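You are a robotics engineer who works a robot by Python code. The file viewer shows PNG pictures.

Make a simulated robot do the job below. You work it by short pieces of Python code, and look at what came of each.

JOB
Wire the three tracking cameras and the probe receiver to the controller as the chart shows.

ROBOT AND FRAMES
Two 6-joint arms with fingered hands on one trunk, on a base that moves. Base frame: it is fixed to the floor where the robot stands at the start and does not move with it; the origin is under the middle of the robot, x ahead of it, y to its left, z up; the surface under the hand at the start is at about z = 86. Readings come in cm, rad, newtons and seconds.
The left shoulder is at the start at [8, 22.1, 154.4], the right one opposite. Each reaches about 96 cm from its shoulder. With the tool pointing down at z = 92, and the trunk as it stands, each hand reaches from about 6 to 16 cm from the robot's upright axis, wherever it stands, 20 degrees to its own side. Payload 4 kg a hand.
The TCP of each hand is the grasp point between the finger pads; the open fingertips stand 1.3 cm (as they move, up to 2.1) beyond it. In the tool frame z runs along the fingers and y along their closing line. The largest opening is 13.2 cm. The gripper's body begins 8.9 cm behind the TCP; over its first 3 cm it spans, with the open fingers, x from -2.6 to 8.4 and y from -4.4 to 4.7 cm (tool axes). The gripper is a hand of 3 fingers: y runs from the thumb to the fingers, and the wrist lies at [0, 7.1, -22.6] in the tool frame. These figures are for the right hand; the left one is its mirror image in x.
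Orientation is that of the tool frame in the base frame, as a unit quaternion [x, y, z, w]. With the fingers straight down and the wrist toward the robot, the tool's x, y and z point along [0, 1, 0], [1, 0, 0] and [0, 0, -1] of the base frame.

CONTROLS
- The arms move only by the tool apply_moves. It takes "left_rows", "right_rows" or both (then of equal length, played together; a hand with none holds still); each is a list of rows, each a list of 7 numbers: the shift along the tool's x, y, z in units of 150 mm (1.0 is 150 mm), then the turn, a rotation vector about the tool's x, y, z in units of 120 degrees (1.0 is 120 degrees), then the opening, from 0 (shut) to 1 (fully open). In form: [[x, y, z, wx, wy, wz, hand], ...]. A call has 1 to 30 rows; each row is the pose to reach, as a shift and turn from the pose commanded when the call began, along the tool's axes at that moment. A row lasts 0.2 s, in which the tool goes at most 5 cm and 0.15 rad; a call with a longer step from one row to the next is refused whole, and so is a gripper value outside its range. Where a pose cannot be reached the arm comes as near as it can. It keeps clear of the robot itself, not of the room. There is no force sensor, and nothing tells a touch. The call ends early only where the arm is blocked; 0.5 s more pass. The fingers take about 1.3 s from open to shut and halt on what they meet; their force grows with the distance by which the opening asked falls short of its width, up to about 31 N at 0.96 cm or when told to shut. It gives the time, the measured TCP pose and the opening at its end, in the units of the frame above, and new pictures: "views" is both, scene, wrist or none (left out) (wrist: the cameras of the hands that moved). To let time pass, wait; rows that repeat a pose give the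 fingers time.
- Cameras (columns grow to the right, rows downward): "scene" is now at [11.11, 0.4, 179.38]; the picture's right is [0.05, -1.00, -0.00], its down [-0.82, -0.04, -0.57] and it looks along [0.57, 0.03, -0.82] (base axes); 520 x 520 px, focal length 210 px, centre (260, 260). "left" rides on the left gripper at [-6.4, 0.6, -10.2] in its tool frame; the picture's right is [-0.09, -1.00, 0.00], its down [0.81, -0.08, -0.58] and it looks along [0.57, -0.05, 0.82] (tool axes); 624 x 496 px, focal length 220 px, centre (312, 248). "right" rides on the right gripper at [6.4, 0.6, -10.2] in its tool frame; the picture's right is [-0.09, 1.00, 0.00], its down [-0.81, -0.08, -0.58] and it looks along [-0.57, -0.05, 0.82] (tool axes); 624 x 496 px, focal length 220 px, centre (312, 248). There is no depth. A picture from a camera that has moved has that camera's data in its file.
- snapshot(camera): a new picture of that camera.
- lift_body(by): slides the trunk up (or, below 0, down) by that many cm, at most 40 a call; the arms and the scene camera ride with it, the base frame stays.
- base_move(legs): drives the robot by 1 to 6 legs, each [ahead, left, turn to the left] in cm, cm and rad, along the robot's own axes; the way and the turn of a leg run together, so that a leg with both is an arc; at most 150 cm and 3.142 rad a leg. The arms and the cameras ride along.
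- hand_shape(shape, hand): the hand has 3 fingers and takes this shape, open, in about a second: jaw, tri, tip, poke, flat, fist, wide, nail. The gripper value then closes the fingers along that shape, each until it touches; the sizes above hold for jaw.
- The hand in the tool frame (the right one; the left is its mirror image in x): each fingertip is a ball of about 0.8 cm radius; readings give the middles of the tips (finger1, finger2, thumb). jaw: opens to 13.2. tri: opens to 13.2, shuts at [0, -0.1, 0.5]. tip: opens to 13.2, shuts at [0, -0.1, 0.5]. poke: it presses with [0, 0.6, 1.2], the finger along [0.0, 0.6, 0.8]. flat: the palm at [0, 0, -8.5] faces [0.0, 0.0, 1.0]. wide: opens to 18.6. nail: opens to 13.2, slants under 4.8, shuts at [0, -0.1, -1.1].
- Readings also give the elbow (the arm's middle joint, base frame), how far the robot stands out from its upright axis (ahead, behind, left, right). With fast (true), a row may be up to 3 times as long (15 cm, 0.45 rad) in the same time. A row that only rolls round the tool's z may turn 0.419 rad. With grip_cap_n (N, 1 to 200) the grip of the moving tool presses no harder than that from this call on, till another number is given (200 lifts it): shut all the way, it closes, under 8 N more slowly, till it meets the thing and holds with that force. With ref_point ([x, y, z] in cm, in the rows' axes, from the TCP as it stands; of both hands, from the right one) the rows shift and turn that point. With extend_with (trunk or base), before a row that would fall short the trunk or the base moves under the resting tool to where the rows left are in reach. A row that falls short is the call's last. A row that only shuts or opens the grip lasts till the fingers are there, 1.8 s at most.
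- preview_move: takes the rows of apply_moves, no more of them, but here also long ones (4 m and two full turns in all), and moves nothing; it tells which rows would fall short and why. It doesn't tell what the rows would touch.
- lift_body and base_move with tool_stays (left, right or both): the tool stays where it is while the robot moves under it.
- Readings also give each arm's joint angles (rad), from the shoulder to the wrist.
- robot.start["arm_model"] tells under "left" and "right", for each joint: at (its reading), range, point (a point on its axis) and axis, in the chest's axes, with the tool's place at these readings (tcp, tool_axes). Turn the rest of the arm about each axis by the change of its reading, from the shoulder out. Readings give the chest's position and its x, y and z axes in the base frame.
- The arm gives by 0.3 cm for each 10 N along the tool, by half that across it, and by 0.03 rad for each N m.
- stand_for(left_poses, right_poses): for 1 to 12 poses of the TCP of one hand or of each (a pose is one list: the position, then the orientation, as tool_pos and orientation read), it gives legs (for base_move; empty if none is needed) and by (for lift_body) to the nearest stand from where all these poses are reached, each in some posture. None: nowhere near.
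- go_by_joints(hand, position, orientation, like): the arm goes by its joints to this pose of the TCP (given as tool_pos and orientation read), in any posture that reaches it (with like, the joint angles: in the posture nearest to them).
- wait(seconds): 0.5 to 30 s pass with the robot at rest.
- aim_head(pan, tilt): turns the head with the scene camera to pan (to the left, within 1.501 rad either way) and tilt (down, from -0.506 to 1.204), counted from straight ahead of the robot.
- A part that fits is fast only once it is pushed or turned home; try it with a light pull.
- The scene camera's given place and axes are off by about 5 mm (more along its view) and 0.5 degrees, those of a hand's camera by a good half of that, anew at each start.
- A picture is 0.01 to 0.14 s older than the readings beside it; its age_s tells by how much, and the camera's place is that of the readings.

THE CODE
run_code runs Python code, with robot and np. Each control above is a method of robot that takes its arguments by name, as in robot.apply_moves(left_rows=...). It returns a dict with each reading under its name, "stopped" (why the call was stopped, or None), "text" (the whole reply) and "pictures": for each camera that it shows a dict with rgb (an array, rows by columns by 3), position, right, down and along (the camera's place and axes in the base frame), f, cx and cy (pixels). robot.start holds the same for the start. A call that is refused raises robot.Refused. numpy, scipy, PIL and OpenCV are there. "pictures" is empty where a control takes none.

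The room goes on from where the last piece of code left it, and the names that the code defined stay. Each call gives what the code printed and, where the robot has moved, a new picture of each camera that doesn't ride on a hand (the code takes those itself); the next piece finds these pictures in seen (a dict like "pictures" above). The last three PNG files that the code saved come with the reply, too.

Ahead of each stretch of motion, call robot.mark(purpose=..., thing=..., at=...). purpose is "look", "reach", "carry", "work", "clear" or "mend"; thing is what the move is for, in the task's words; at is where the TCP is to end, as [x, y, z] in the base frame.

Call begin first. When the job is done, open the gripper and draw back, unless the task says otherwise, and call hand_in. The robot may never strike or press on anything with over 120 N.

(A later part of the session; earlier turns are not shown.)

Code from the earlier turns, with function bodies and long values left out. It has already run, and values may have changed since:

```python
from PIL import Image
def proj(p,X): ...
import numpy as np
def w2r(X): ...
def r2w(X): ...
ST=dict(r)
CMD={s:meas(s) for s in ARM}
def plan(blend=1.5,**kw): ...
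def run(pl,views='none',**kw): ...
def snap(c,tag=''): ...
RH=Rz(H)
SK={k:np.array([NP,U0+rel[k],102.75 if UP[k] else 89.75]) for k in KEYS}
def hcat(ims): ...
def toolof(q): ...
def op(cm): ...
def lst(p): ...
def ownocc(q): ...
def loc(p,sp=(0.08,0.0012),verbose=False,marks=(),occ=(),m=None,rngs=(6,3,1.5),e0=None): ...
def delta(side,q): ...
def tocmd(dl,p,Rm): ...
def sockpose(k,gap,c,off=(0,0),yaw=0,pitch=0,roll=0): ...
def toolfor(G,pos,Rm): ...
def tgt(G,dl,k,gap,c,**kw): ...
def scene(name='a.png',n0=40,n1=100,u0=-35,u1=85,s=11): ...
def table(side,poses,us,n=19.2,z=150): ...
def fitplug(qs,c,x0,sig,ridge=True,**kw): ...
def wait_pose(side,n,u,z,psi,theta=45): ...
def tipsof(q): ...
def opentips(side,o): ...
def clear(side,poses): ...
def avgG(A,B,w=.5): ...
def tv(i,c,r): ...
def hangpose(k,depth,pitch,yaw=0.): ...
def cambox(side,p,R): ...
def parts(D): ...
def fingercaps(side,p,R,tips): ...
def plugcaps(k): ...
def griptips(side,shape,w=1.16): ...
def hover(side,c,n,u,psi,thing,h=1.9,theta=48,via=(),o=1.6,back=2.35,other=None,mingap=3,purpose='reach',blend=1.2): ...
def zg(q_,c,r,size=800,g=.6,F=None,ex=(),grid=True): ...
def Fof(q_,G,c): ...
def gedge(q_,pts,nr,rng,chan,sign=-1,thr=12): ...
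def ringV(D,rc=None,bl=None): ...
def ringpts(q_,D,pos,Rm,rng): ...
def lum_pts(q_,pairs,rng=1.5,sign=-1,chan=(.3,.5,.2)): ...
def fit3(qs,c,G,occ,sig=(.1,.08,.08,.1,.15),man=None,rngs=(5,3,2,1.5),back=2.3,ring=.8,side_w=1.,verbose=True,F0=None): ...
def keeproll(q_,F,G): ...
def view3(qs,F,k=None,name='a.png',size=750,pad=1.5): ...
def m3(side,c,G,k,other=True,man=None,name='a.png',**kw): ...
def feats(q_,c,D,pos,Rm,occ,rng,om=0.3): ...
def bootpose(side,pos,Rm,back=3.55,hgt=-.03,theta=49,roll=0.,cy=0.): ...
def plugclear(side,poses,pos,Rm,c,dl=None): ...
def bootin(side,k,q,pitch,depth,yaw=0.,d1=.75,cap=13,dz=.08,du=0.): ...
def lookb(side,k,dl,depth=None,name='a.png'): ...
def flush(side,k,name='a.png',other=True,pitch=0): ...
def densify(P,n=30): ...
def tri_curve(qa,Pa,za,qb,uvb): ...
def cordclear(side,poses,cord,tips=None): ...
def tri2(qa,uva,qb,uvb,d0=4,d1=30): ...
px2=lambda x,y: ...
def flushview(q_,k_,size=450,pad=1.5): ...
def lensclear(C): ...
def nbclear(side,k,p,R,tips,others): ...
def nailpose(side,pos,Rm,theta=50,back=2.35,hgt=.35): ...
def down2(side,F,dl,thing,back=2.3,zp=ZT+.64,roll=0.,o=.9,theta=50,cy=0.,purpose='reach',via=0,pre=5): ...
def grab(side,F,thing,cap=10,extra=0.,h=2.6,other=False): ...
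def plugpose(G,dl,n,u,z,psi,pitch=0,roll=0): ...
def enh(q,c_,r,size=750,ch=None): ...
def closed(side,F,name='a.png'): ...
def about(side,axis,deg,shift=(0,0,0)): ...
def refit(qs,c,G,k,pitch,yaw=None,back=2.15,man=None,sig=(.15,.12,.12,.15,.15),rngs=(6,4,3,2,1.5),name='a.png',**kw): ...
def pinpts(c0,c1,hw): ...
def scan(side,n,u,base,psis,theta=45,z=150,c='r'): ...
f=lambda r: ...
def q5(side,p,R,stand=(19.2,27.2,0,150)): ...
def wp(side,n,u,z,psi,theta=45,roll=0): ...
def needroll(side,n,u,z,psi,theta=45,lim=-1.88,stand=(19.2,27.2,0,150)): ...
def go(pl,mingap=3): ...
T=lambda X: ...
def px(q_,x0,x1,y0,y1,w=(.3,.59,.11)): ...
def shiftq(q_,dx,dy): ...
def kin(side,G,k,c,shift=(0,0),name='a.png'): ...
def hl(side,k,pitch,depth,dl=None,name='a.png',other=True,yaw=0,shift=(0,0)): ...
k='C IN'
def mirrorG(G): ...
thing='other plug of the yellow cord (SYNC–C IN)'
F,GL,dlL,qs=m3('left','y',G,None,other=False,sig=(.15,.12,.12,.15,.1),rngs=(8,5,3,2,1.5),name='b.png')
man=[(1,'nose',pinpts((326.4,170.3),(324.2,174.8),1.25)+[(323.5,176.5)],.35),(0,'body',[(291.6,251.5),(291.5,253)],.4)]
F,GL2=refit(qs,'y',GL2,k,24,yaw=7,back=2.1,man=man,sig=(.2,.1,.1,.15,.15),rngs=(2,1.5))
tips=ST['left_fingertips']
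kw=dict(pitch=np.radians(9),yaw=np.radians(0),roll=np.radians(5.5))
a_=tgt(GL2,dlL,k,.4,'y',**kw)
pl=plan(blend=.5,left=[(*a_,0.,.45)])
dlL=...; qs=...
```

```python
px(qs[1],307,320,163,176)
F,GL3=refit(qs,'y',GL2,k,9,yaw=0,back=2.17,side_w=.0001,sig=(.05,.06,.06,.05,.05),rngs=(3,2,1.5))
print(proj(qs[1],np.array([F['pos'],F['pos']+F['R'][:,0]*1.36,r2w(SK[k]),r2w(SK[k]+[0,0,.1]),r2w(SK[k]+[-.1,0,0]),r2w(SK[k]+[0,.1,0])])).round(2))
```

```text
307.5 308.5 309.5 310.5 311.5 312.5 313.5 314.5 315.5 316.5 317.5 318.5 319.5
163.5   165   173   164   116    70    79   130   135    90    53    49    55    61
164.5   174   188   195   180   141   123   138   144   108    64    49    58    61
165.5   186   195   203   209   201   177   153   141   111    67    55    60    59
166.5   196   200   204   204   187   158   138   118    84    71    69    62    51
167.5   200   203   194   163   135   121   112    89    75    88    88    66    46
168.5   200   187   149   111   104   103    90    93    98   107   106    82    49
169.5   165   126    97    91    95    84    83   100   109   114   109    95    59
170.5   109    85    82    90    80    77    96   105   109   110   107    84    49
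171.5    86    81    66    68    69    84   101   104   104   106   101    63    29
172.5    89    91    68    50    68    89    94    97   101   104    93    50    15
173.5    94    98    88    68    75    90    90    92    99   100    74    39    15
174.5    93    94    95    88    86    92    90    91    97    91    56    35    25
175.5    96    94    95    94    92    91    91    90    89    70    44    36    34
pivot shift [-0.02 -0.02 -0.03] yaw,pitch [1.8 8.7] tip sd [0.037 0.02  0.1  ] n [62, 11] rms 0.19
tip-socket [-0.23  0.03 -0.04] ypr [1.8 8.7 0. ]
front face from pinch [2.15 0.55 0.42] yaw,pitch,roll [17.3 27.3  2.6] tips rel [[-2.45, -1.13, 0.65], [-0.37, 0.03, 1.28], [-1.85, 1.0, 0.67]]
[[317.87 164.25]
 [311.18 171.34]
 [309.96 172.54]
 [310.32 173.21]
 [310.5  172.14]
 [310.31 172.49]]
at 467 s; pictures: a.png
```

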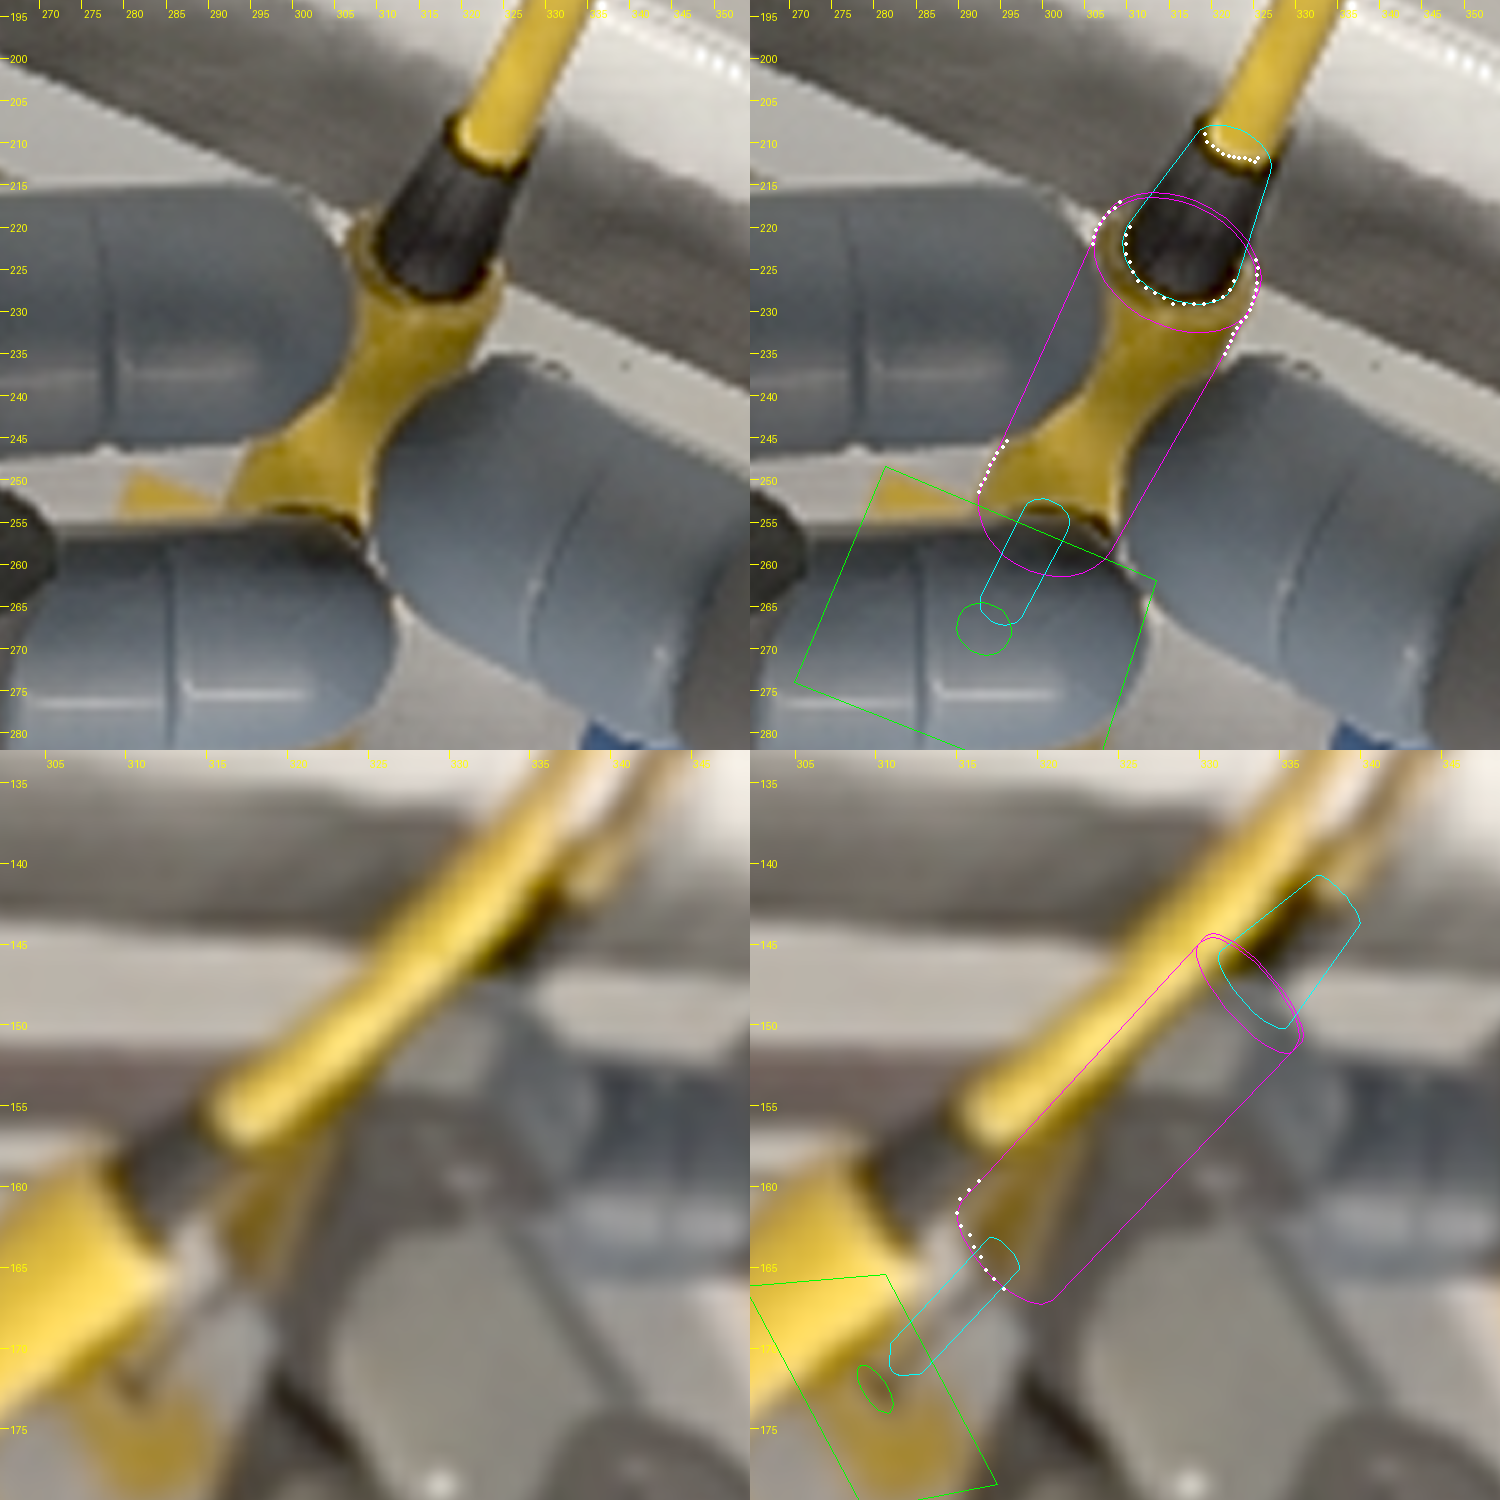

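```python
p0,R0=CMD['left']; robot.mark(purpose='work',thing='plug into C IN',at=lst(p0+r2w([.8,0,.45])))
run({'left':[(p0+r2w(v),R0,0.) for v in ([.08,-.03,.1],[.28,-.03,.12],[.48,-.03,.15],[.48,-.03,.15])]},grip_cap_n=9)
dl0=dlL; F,dl_,qs=kin('left',GL3,k,'y'); print('lag',w2r(dl_[0]-dl0[0]).round(2)); px(qs[1],307,320,163,176)
```

```text
left t 467.5 rig [ 83.79   7.36 102.58] err [0.11 0.22 0.11] rot [-0.11  0.02  0.04] open 0.0
tip-socket [0.25 0.12 0.12] ypr [1.8 8.7 5.1] true-cmd [0.26 0.17 0.05] [[-1.19, 1.14, -0.92], [1.2, 0.54, -1.15], [-0.05, -0.8, -1.22]]
lag [-0.01  0.11  0.01]
     307.5 308.5 309.5 310.5 311.5 312.5 313.5 314.5 315.5 316.5 317.5 318.5 319.5
163.5   169   175   160   115    78    89   112   115   107   106   110   112   108
164.5   181   193   196   180   147   128   122   115   111   101    99    99    91
165.5   193   200   205   208   187   148   122   114   114    96    71    61    59
166.5   201   204   207   200   170   132   116   114   116   108    76    52    47
167.5   205   206   190   154   125   112   113   114   113   114    98    65    45
168.5   200   173   134   107   108   114   116   114   113   116   112    75    41
169.5   161   122   100   100   103   111   114   114   114   116   110    68    34
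170.5   117    95    94   100   104   107   112   112   115   116   106    62    31
171.5    96    89    76    84    99   101   105   109   113   119   111    63    31
172.5    97    93    70    68    91    96    99   105   110   113    94    53    32
173.5    96    96    85    72    85    94    94   102   106    87    55    28    31
174.5    97    98    97    94    91    90    93    97   100    63    23    13    22
175.5    97    96    95    95    92    93    94    94    87    50    21    13    14
at 468 s; pictures: scene, a.png
```

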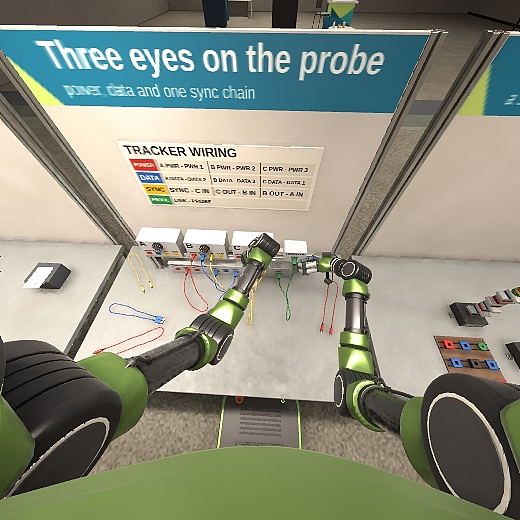

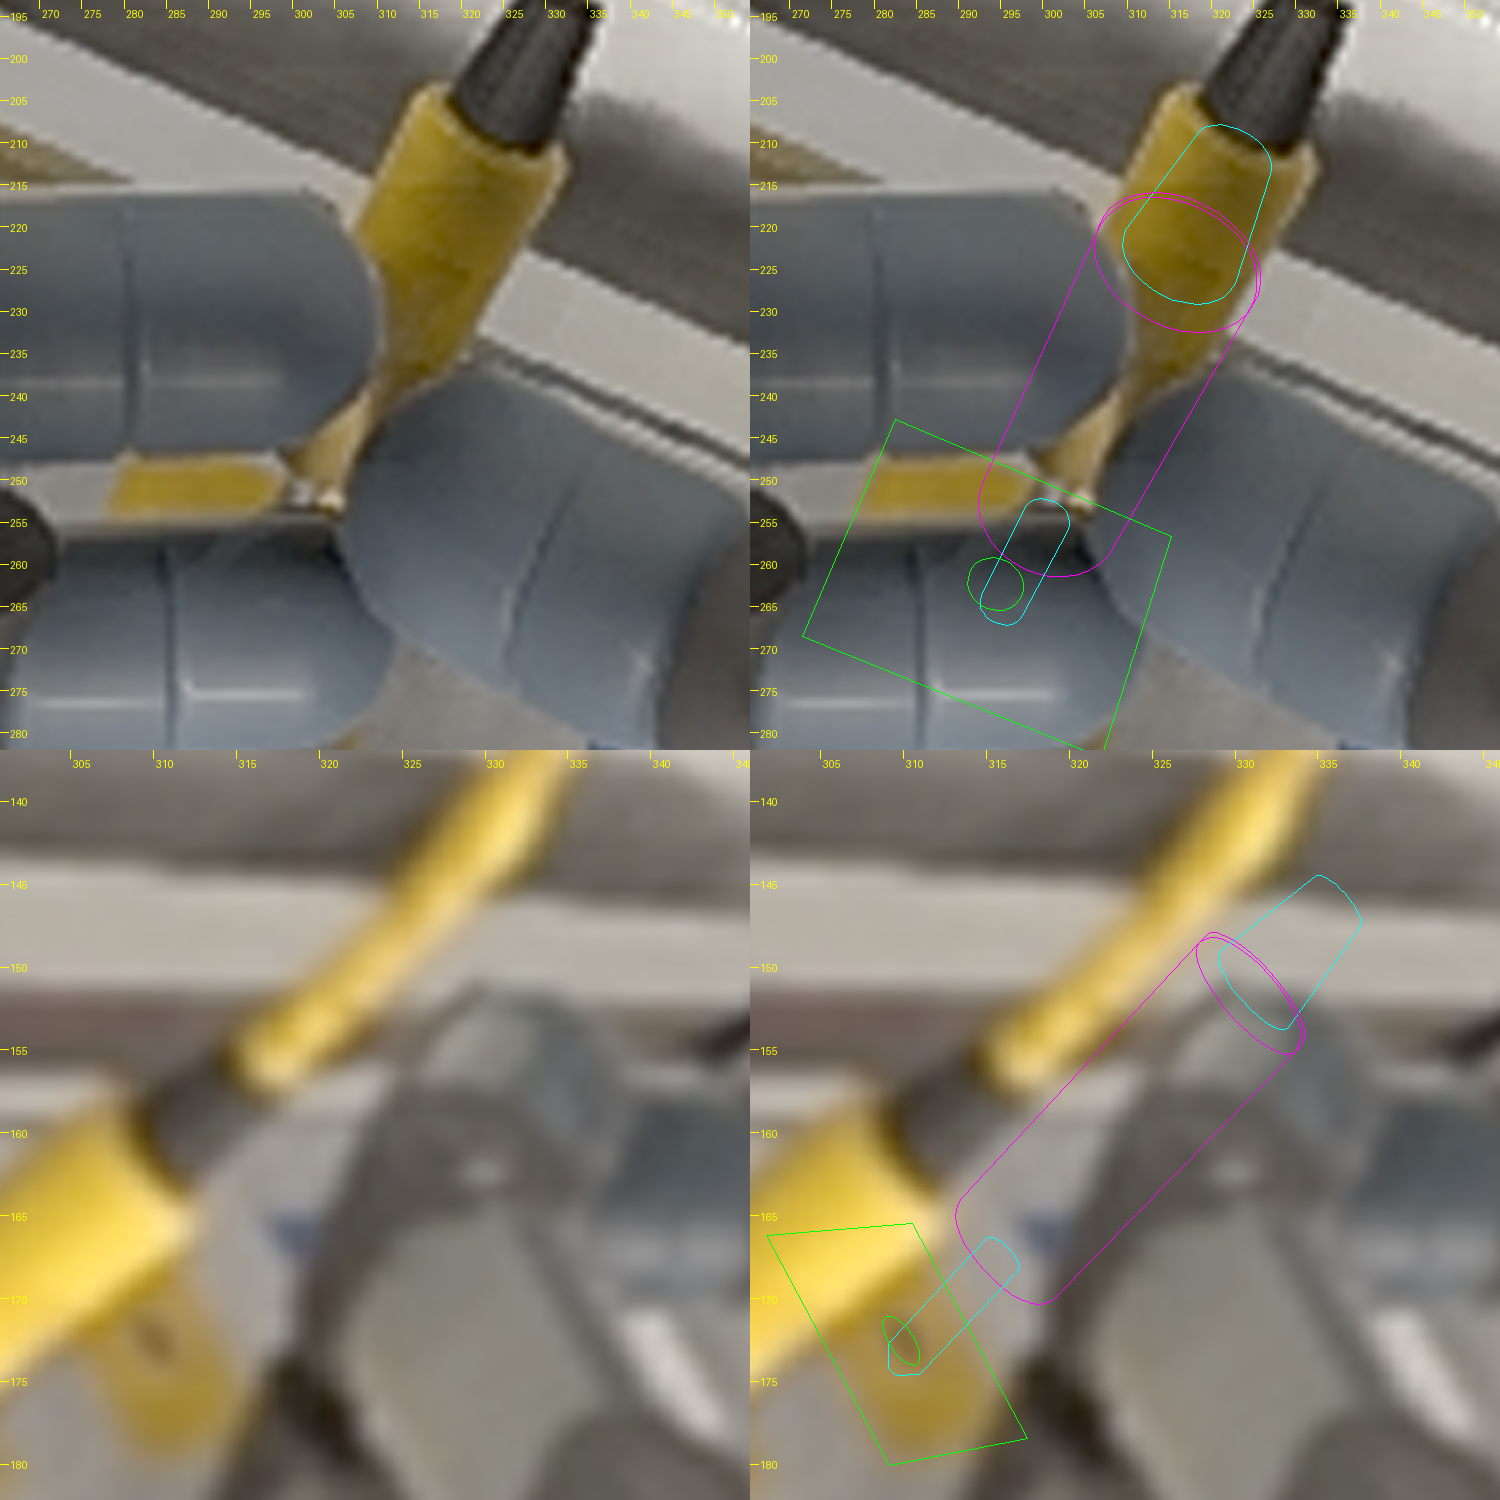

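```python
qsn=scene('a.png',n0=50,n1=95,u0=-12,u1=38,s=24)
q=loc(snap('left'),sp=(.15,.002)); q2=loc(snap('right'),sp=(.15,.002))
hcat([Image.fromarray(q_['rgb']).resize((880,700),Image.LANCZOS) for q_ in (q,q2)]).save('b.png')
```

```text
at 468 s; pictures: a.png, b.png
```

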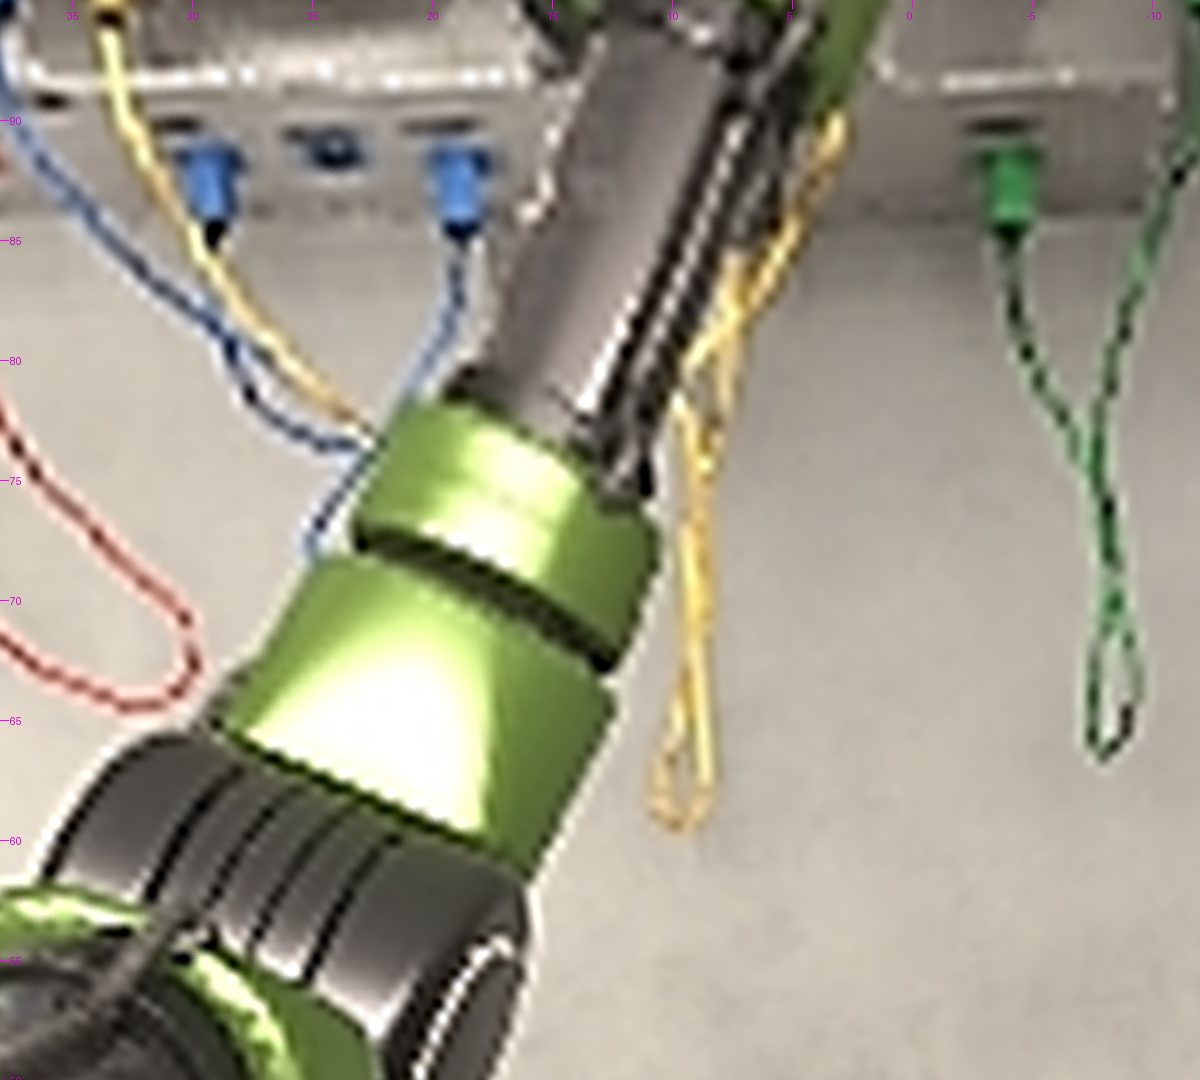

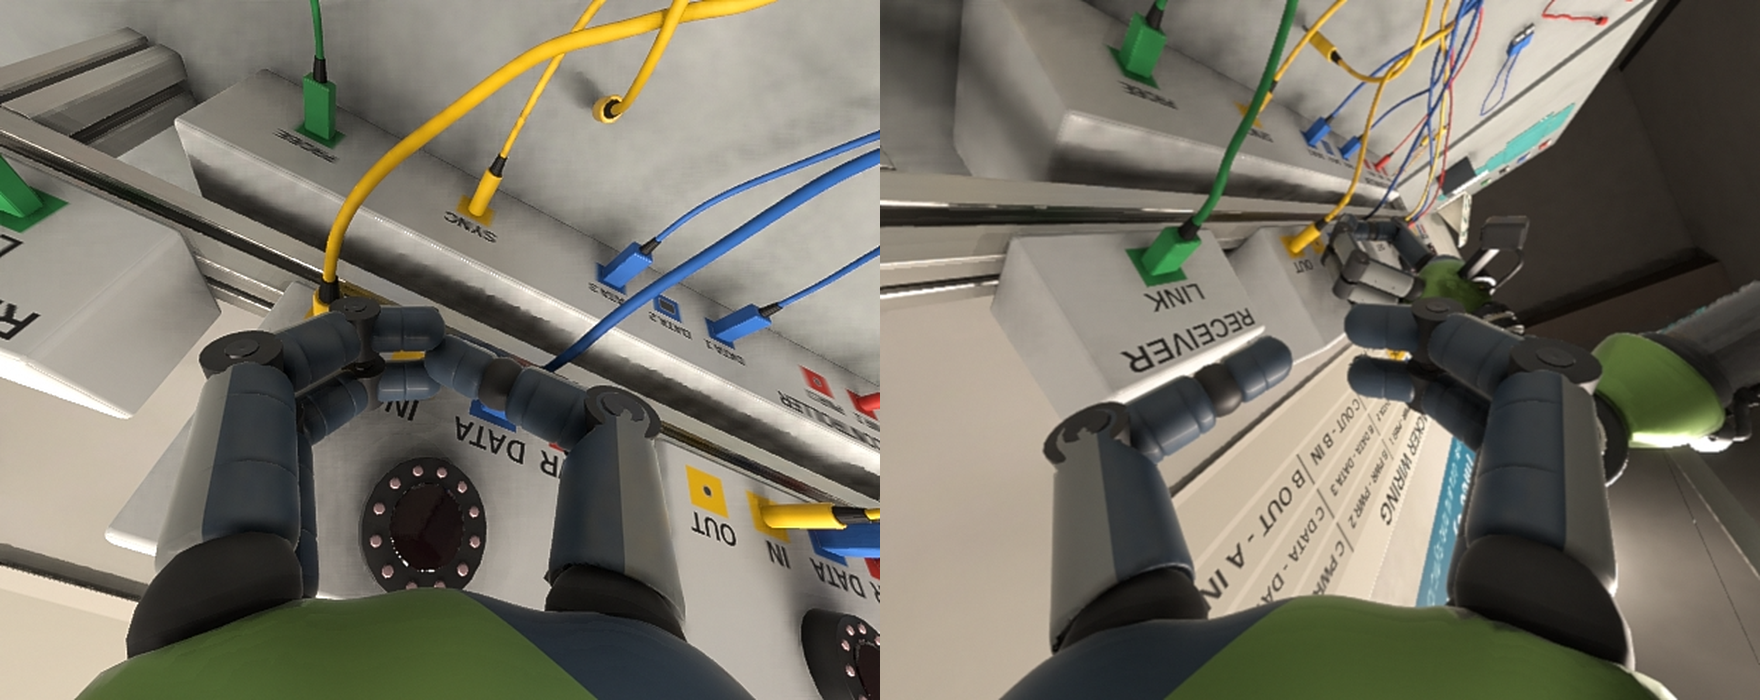

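```python
def tri1(qa,a,qb,b):
    A=[];B=[]
    for q_,(u_,v_) in ((qa,a),(qb,b)):
        r=q_['along']+q_['right']*(u_-q_['cx'])/q_['f']+q_['down']*(v_-q_['cy'])/q_['f']; r/=np.linalg.norm(r); P_=np.eye(3)-np.outer(r,r); A.append(P_); B.append(P_@q_['position'])
    X=np.linalg.lstsq(np.vstack(A),np.concatenate(B),rcond=None)[0]; return w2r(X).round(2),round(float(np.linalg.norm(np.vstack(A)@X-np.concatenate(B))),2)
hcat([zg(q,(450,50),55,800,g=1),zg(q2,(345,45),50,800,g=1)]).save('a.png')
s_=624/880; print(tri1(q,np.array([613,108])*s_,q2,np.array([1336-880,57])*s_))
```

```text
(array([78.3 , 10.85, 90.12]), 0.01)
at 468 s; pictures: a.png
```

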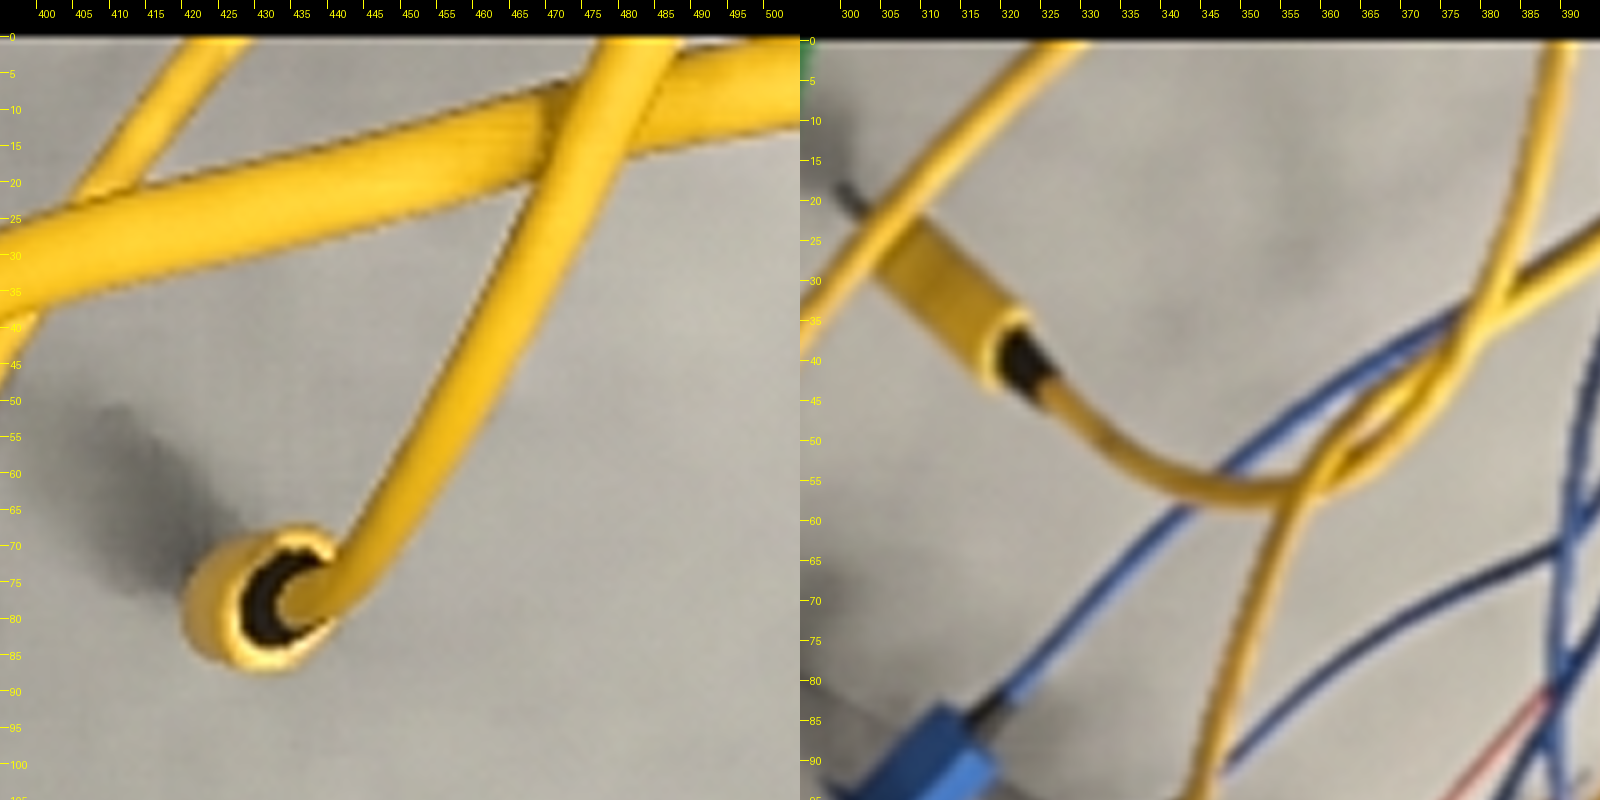

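```python
Y3r=[(326,44),(333,50),(341,55),(350,56.5),(358,56),(366,52),(374,45),(380,36),(385,24),(388,10),(390,0)]
Y3l=[(434,78),(441,76),(447,67),(455,54),(464,37),(473,19),(482,0),(500,-38),(520,-80)]
A=tri2(q2,Y3r,q,Y3l,d0=20,d1=45); print(A.round(2))
qsn_pts=tri_curve(qsn,[(78,9.6),(75,9.2),(72,9.0),(69,8.8),(66,8.6),(63,8.5)],86.4,q2,Y3r+[(393,-25),(394,-60)]); print(qsn_pts.round(1))
COr=[(345,90),(348,75),(353,63),(358,55),(365,46),(375,40),(386,32),(397,25)]; COl=np.array([(330,280),(335,235),(365,185),(420,135),(480,85),(540,50),(610,30),(700,12),(770,0),(850,-12)])*s_
CO=tri2(q2,COr,q,COl,d0=20,d1=45); print(CO.round(2))
Fp=fitplug([q,q2],'y',[78.9,10.8,88.5,np.radians(-10),np.radians(-70),0],[.5,.5,.5,.5,.2,.001],occ=[ownocc(q),ownocc(q2)],sb=.1,rngs=(5,3,2,1.5)); print(w2r(Fp['pos']+Fp['R'][:,0]*1.36).round(2),w2r(Fp['pos']-Fp['R'][:,0]*3.8).round(2))
```

```text
[[ 78.2   10.78  90.7    0.13]
 [ 77.77  10.6   91.92   0.09]
 [ 77.2   10.33  93.18   0.1 ]
 [ 76.38   9.98  94.23   0.12]
 [ 75.6    9.66  94.99   0.25]
 [ 74.72   9.32  95.45   0.13]
 [ 73.77   9.01  95.66   0.41]
 [ 72.97   8.81  95.52   0.34]
 [ 72.17   9.13  94.86  40.96]
 [ 71.45   9.65  93.83  83.93]
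 [ 70.95  10.09  93.04 113.36]]
[[ 73.4   9.   95.5   0.2]
 [ 71.4   8.7  94.1   0.1]
 [ 69.7   8.7  91.6   0.5]
 [ 67.6   8.6  89.9  29. ]
 [ 64.9   8.4  89.2  89. ]
 [ 62.3   8.4  88.4 161.7]]
[[ 77.51   5.04  98.69   0.87]
 [ 76.78   5.89  97.42   0.18]
 [ 76.04   7.05  96.37   0.14]
 [ 75.42   8.19  95.6    0.66]
 [ 74.6    9.97  94.6    0.08]
 [ 73.59  12.01  93.95   0.17]
 [ 72.32  13.48  93.5   28.35]
 [ 71.13  13.48  93.81 110.02]]
y mid [78.92 11.08 88.27] ypr [ 21.  -71.8   0. ] sd [0.01 0.02 0.03] [2.3 0.3 0.1] n [53, 60] rms 0.31 bias [-0.03 -0.17] bw 0.74
[79.74 11.39 85.61] [78.24 10.82 90.52]
at 468 s; pictures: none, as the robot has not moved
```

```python
p0,R0=CMD['left']; hv=wait_pose('left',71.9,8.8,97.6,-6,52)
w=[(p0+r2w([-2.5,0,1.2]),R0,op(.3),.5),(*wait_pose('left',74,8.5,103,-8,42),op(1.6),.8),(*hv,op(1.8),.6)]
pl=plan(blend=1.5,left=w); robot.mark(purpose='mend',thing='cord of the fallen yellow plug',at=lst(hv[0]))
if go(pl):
    q=loc(snap('left'),sp=(.15,.002),verbose=True); q2=loc(snap('right'),sp=(.15,.002)); dlL=delta('left',q)
    hcat([zg(q,(312,190),130,850,g=1),zg(q2,(370,50),55,850,g=1)]).save('a.png')
```

```text
left rows 8 min margin [1.25 1.11 0.92 2.06 0.25 2.19] max step 0.13 end q [-0.61 -0.04  0.    1.55 -0.8  -1.47 -0.19]
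arm gap 9.9
left t 470.4 rig [72.83  8.98 97.54] err [-0.02 -0.03 -0.01] rot [-0.15  0.13  0.24] open 1.7
loc left 347 17 pts 573 e [ 0.05  0.03 -0.1 ] [-0.04 -0.01  0.02] sd [0.005 0.008 0.017] bias 0.06 rms 0.19
at 470 s; pictures: scene, a.png
```

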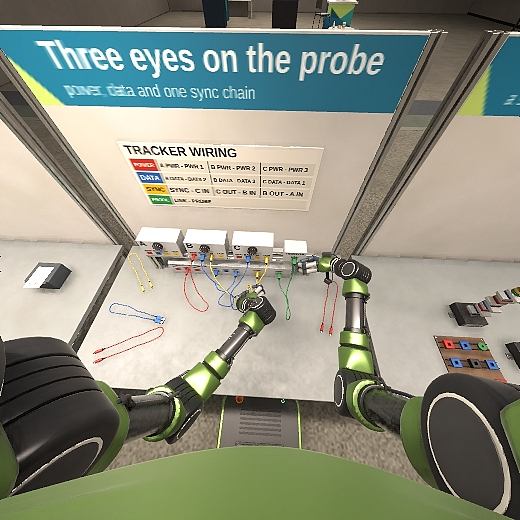

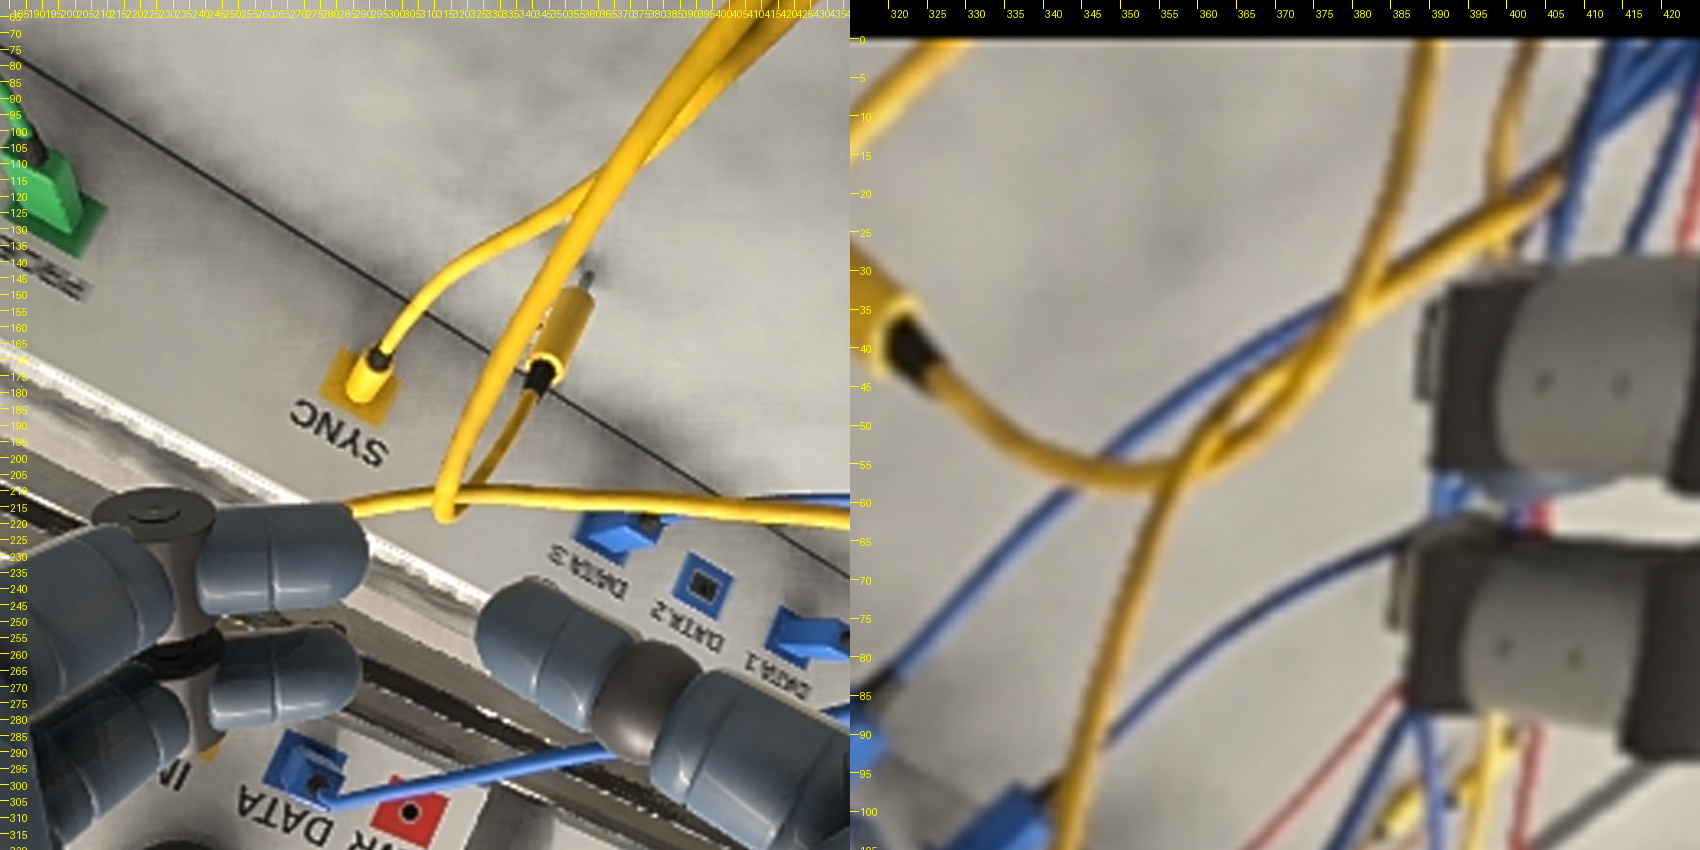

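```python
Yl=[(318.7,217.5),(319,209),(321.2,200.7),(330.4,179.3),(344.1,154.8),(359.4,130.3),(380.8,96.7),(399.2,69.2)]
A=tri2(q2,[(374,45),(380,35),(383,28),(385.5,21),(387.5,12),(389.5,1)],q,Yl,d0=20,d1=45); print(A.round(2))
tp,tR=toolof(q); print('tips',(( tipsof(q)@tR.T+tp)@RH).round(2).tolist(),w2r(dlL[0]).round(2))
```

```text
[[73.78  9.12 95.64  0.07]
 [72.93  8.77 95.5   0.13]
 [72.46  8.61 95.29  0.24]
 [72.04  8.5  95.03  0.3 ]
 [71.61  8.38 94.61  0.36]
 [71.12  8.3  94.07  0.22]]
tips [[72.0, 7.1, 97.7], [73.49, 7.96, 99.44], [71.89, 10.78, 97.4]] [ 0.09  0.1  -0.05]
at 470 s; pictures: none, as the robot has not moved
```

```python
gp=tocmd(dlL,*wait_pose('left',72.05,8.46,94.78,-6,52)); robot.mark(purpose='mend',thing='cord of the fallen yellow plug',at=lst(gp[0]))
pl=plan(blend=.8,left=[(*gp,op(1.5),.3)]); run({'left':pl['left']+[(*gp,op(1.5)),(*gp,0.)]},grip_cap_n=9)
q=loc(snap('left'),sp=(.15,.002)); q2=loc(snap('right'),sp=(.15,.002)); print(ST['left_fingertips'])
hcat([zg(q,(312,230),60,850,g=1),zg(q2,(360,45),60,850,g=1)]).save('a.png')
```

```text
left t 472.8 rig [72.93  8.58 94.72] err [ 0.02  0.   -0.07] rot [ 0.19  0.24 -0.13] open 0.0
[[-1.2, 0.73, -0.88], [1.2, 0.56, -1.01], [0.04, -0.98, -1.04]]
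at 473 s; pictures: scene, a.png
```

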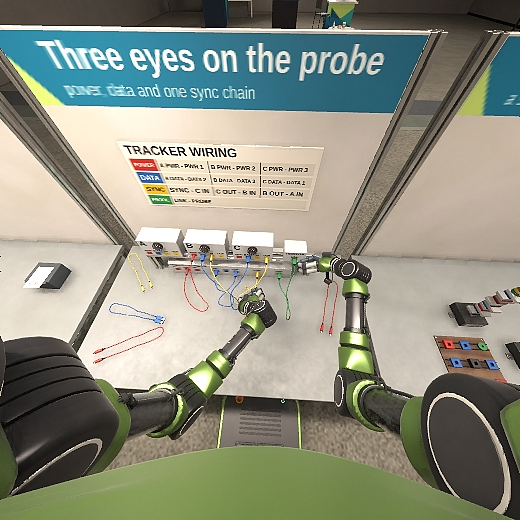

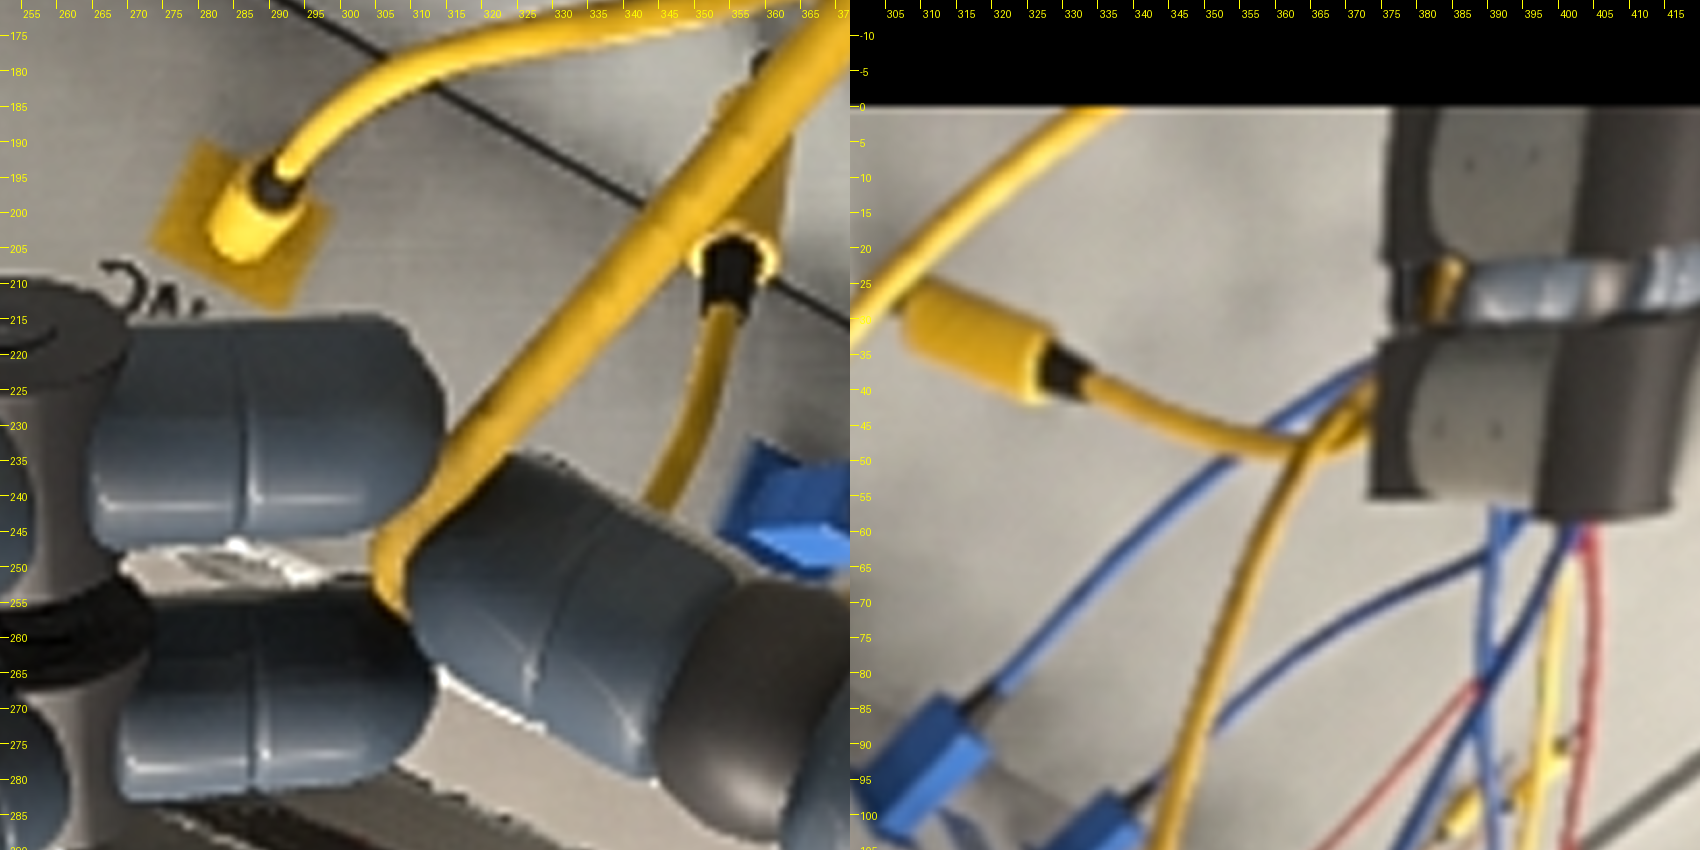

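```python
w=[(*wait_pose('left',74,8.5,100,-6,56),0.,.5),(*wait_pose('left',74,8.,109,-6,62),0.,.5)]
robot.mark(purpose='mend',thing='fallen yellow plug, by its cord',at=lst(w[-1][0]))
if go(plan(blend=1.5,left=w)):
    q=loc(snap('left'),sp=(.15,.002)); q2=loc(snap('right'),sp=(.15,.002)); print(ST['left_fingertips'])
    hcat([Image.fromarray(q_['rgb']).resize((880,700),Image.LANCZOS) for q_ in (q,q2)]).save('a.png')
```

```text
left rows 9 min margin [1.23 1.1  0.75 1.98 0.46 2.75] max step 0.05 end q [-0.63 -0.06  0.    1.81 -0.89 -1.54 -0.26]
arm gap 12.8
left t 475.5 rig [ 74.95   8.31 108.92] err [ 0.    0.09 -0.19] rot [-0.02 -0.03  0.09] open 0.0
[[-1.16, 0.58, -0.9], [1.23, 0.52, -1.13], [-0.02, -0.54, -1.09]]
at 477 s; pictures: scene, a.png
```

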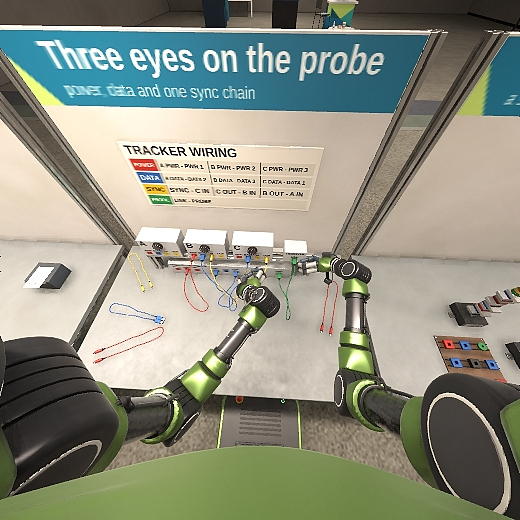

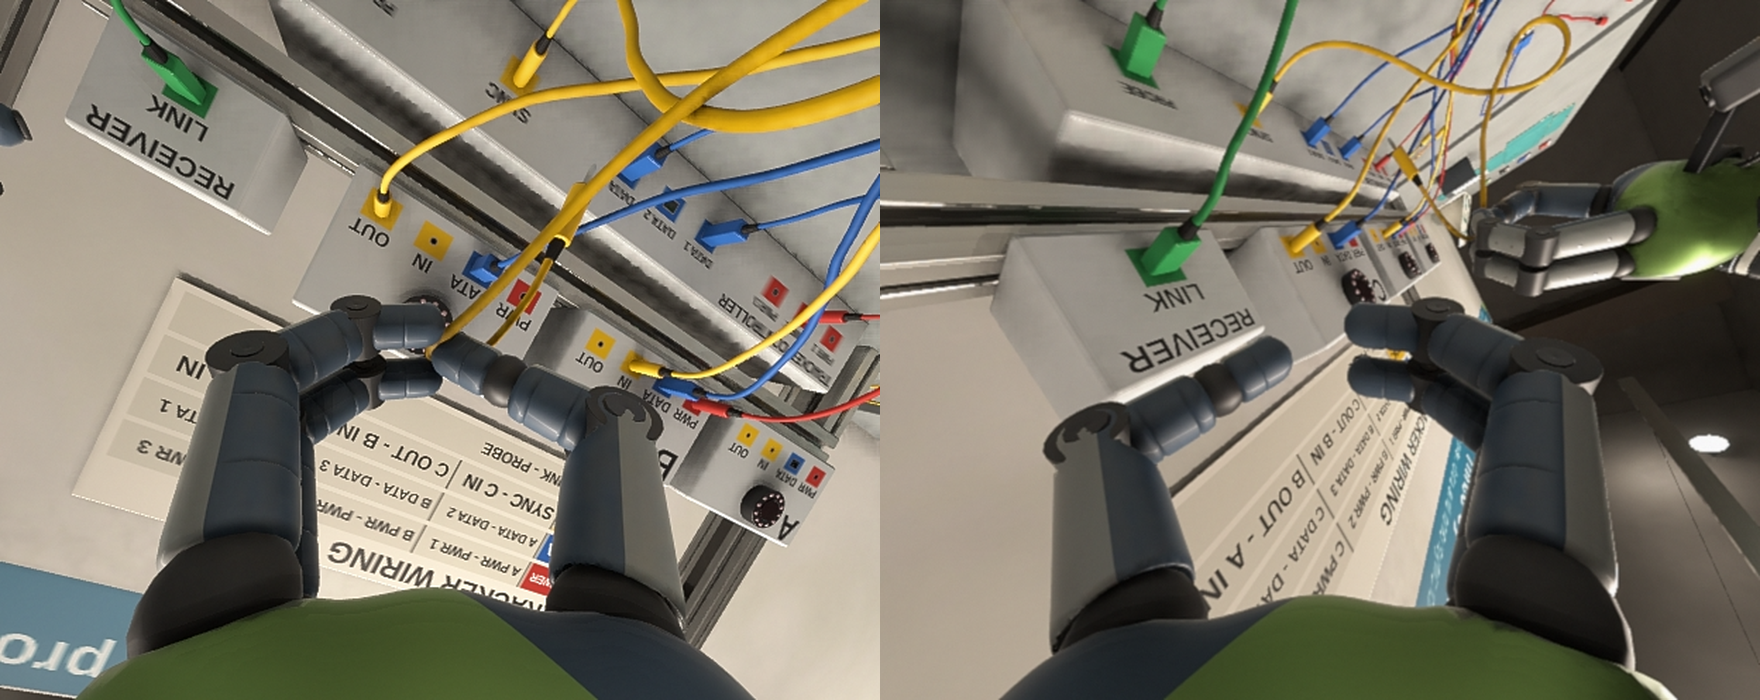

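```python
print(tri1(q,np.array([553,250])*s_,q2,np.array([1417-880,180])*s_),tri1(q,np.array([594,168])*s_,q2,np.array([1391-880,141])*s_))
w=[(*wait_pose('left',62,5,109,-20,58),0.,.6),(*wait_pose('left',54,3,103,-35,55),0.,.6),(*wait_pose('left',52,3,98,-40,55),0.,.5)]
robot.mark(purpose='mend',thing='fallen yellow plug, by its cord',at=lst(w[-1][0]))
if go(plan(blend=2.,left=w)):
    q=loc(snap('left'),sp=(.15,.002)); print(ST['left_fingertips']); Image.fromarray(q['rgb']).resize((1000,795),Image.LANCZOS).save('a.png')
    qsn=scene('b.png',n0=42,n1=90,u0=-14,u1=30,s=22)
```

```text
(array([ 76.98,  11.61, 102.5 ]), 0.05) (array([77.37, 11.61, 98.22]), 0.29)
left rows 14 min margin [0.78 0.66 0.49 1.98 0.43 2.69] max step 0.06 end q [-1.09 -0.5   0.    1.91 -0.84 -1.28 -0.17]
arm gap 12.8
left t 480.3 rig [53.01  2.81 98.  ] err [0.1  0.16 0.  ] rot [-0.2   0.16  0.04] open 0.0
[[-1.16, 0.58, -0.9], [1.23, 0.52, -1.13], [-0.02, -0.54, -1.09]]
at 481 s; pictures: scene, a.png, b.png
```

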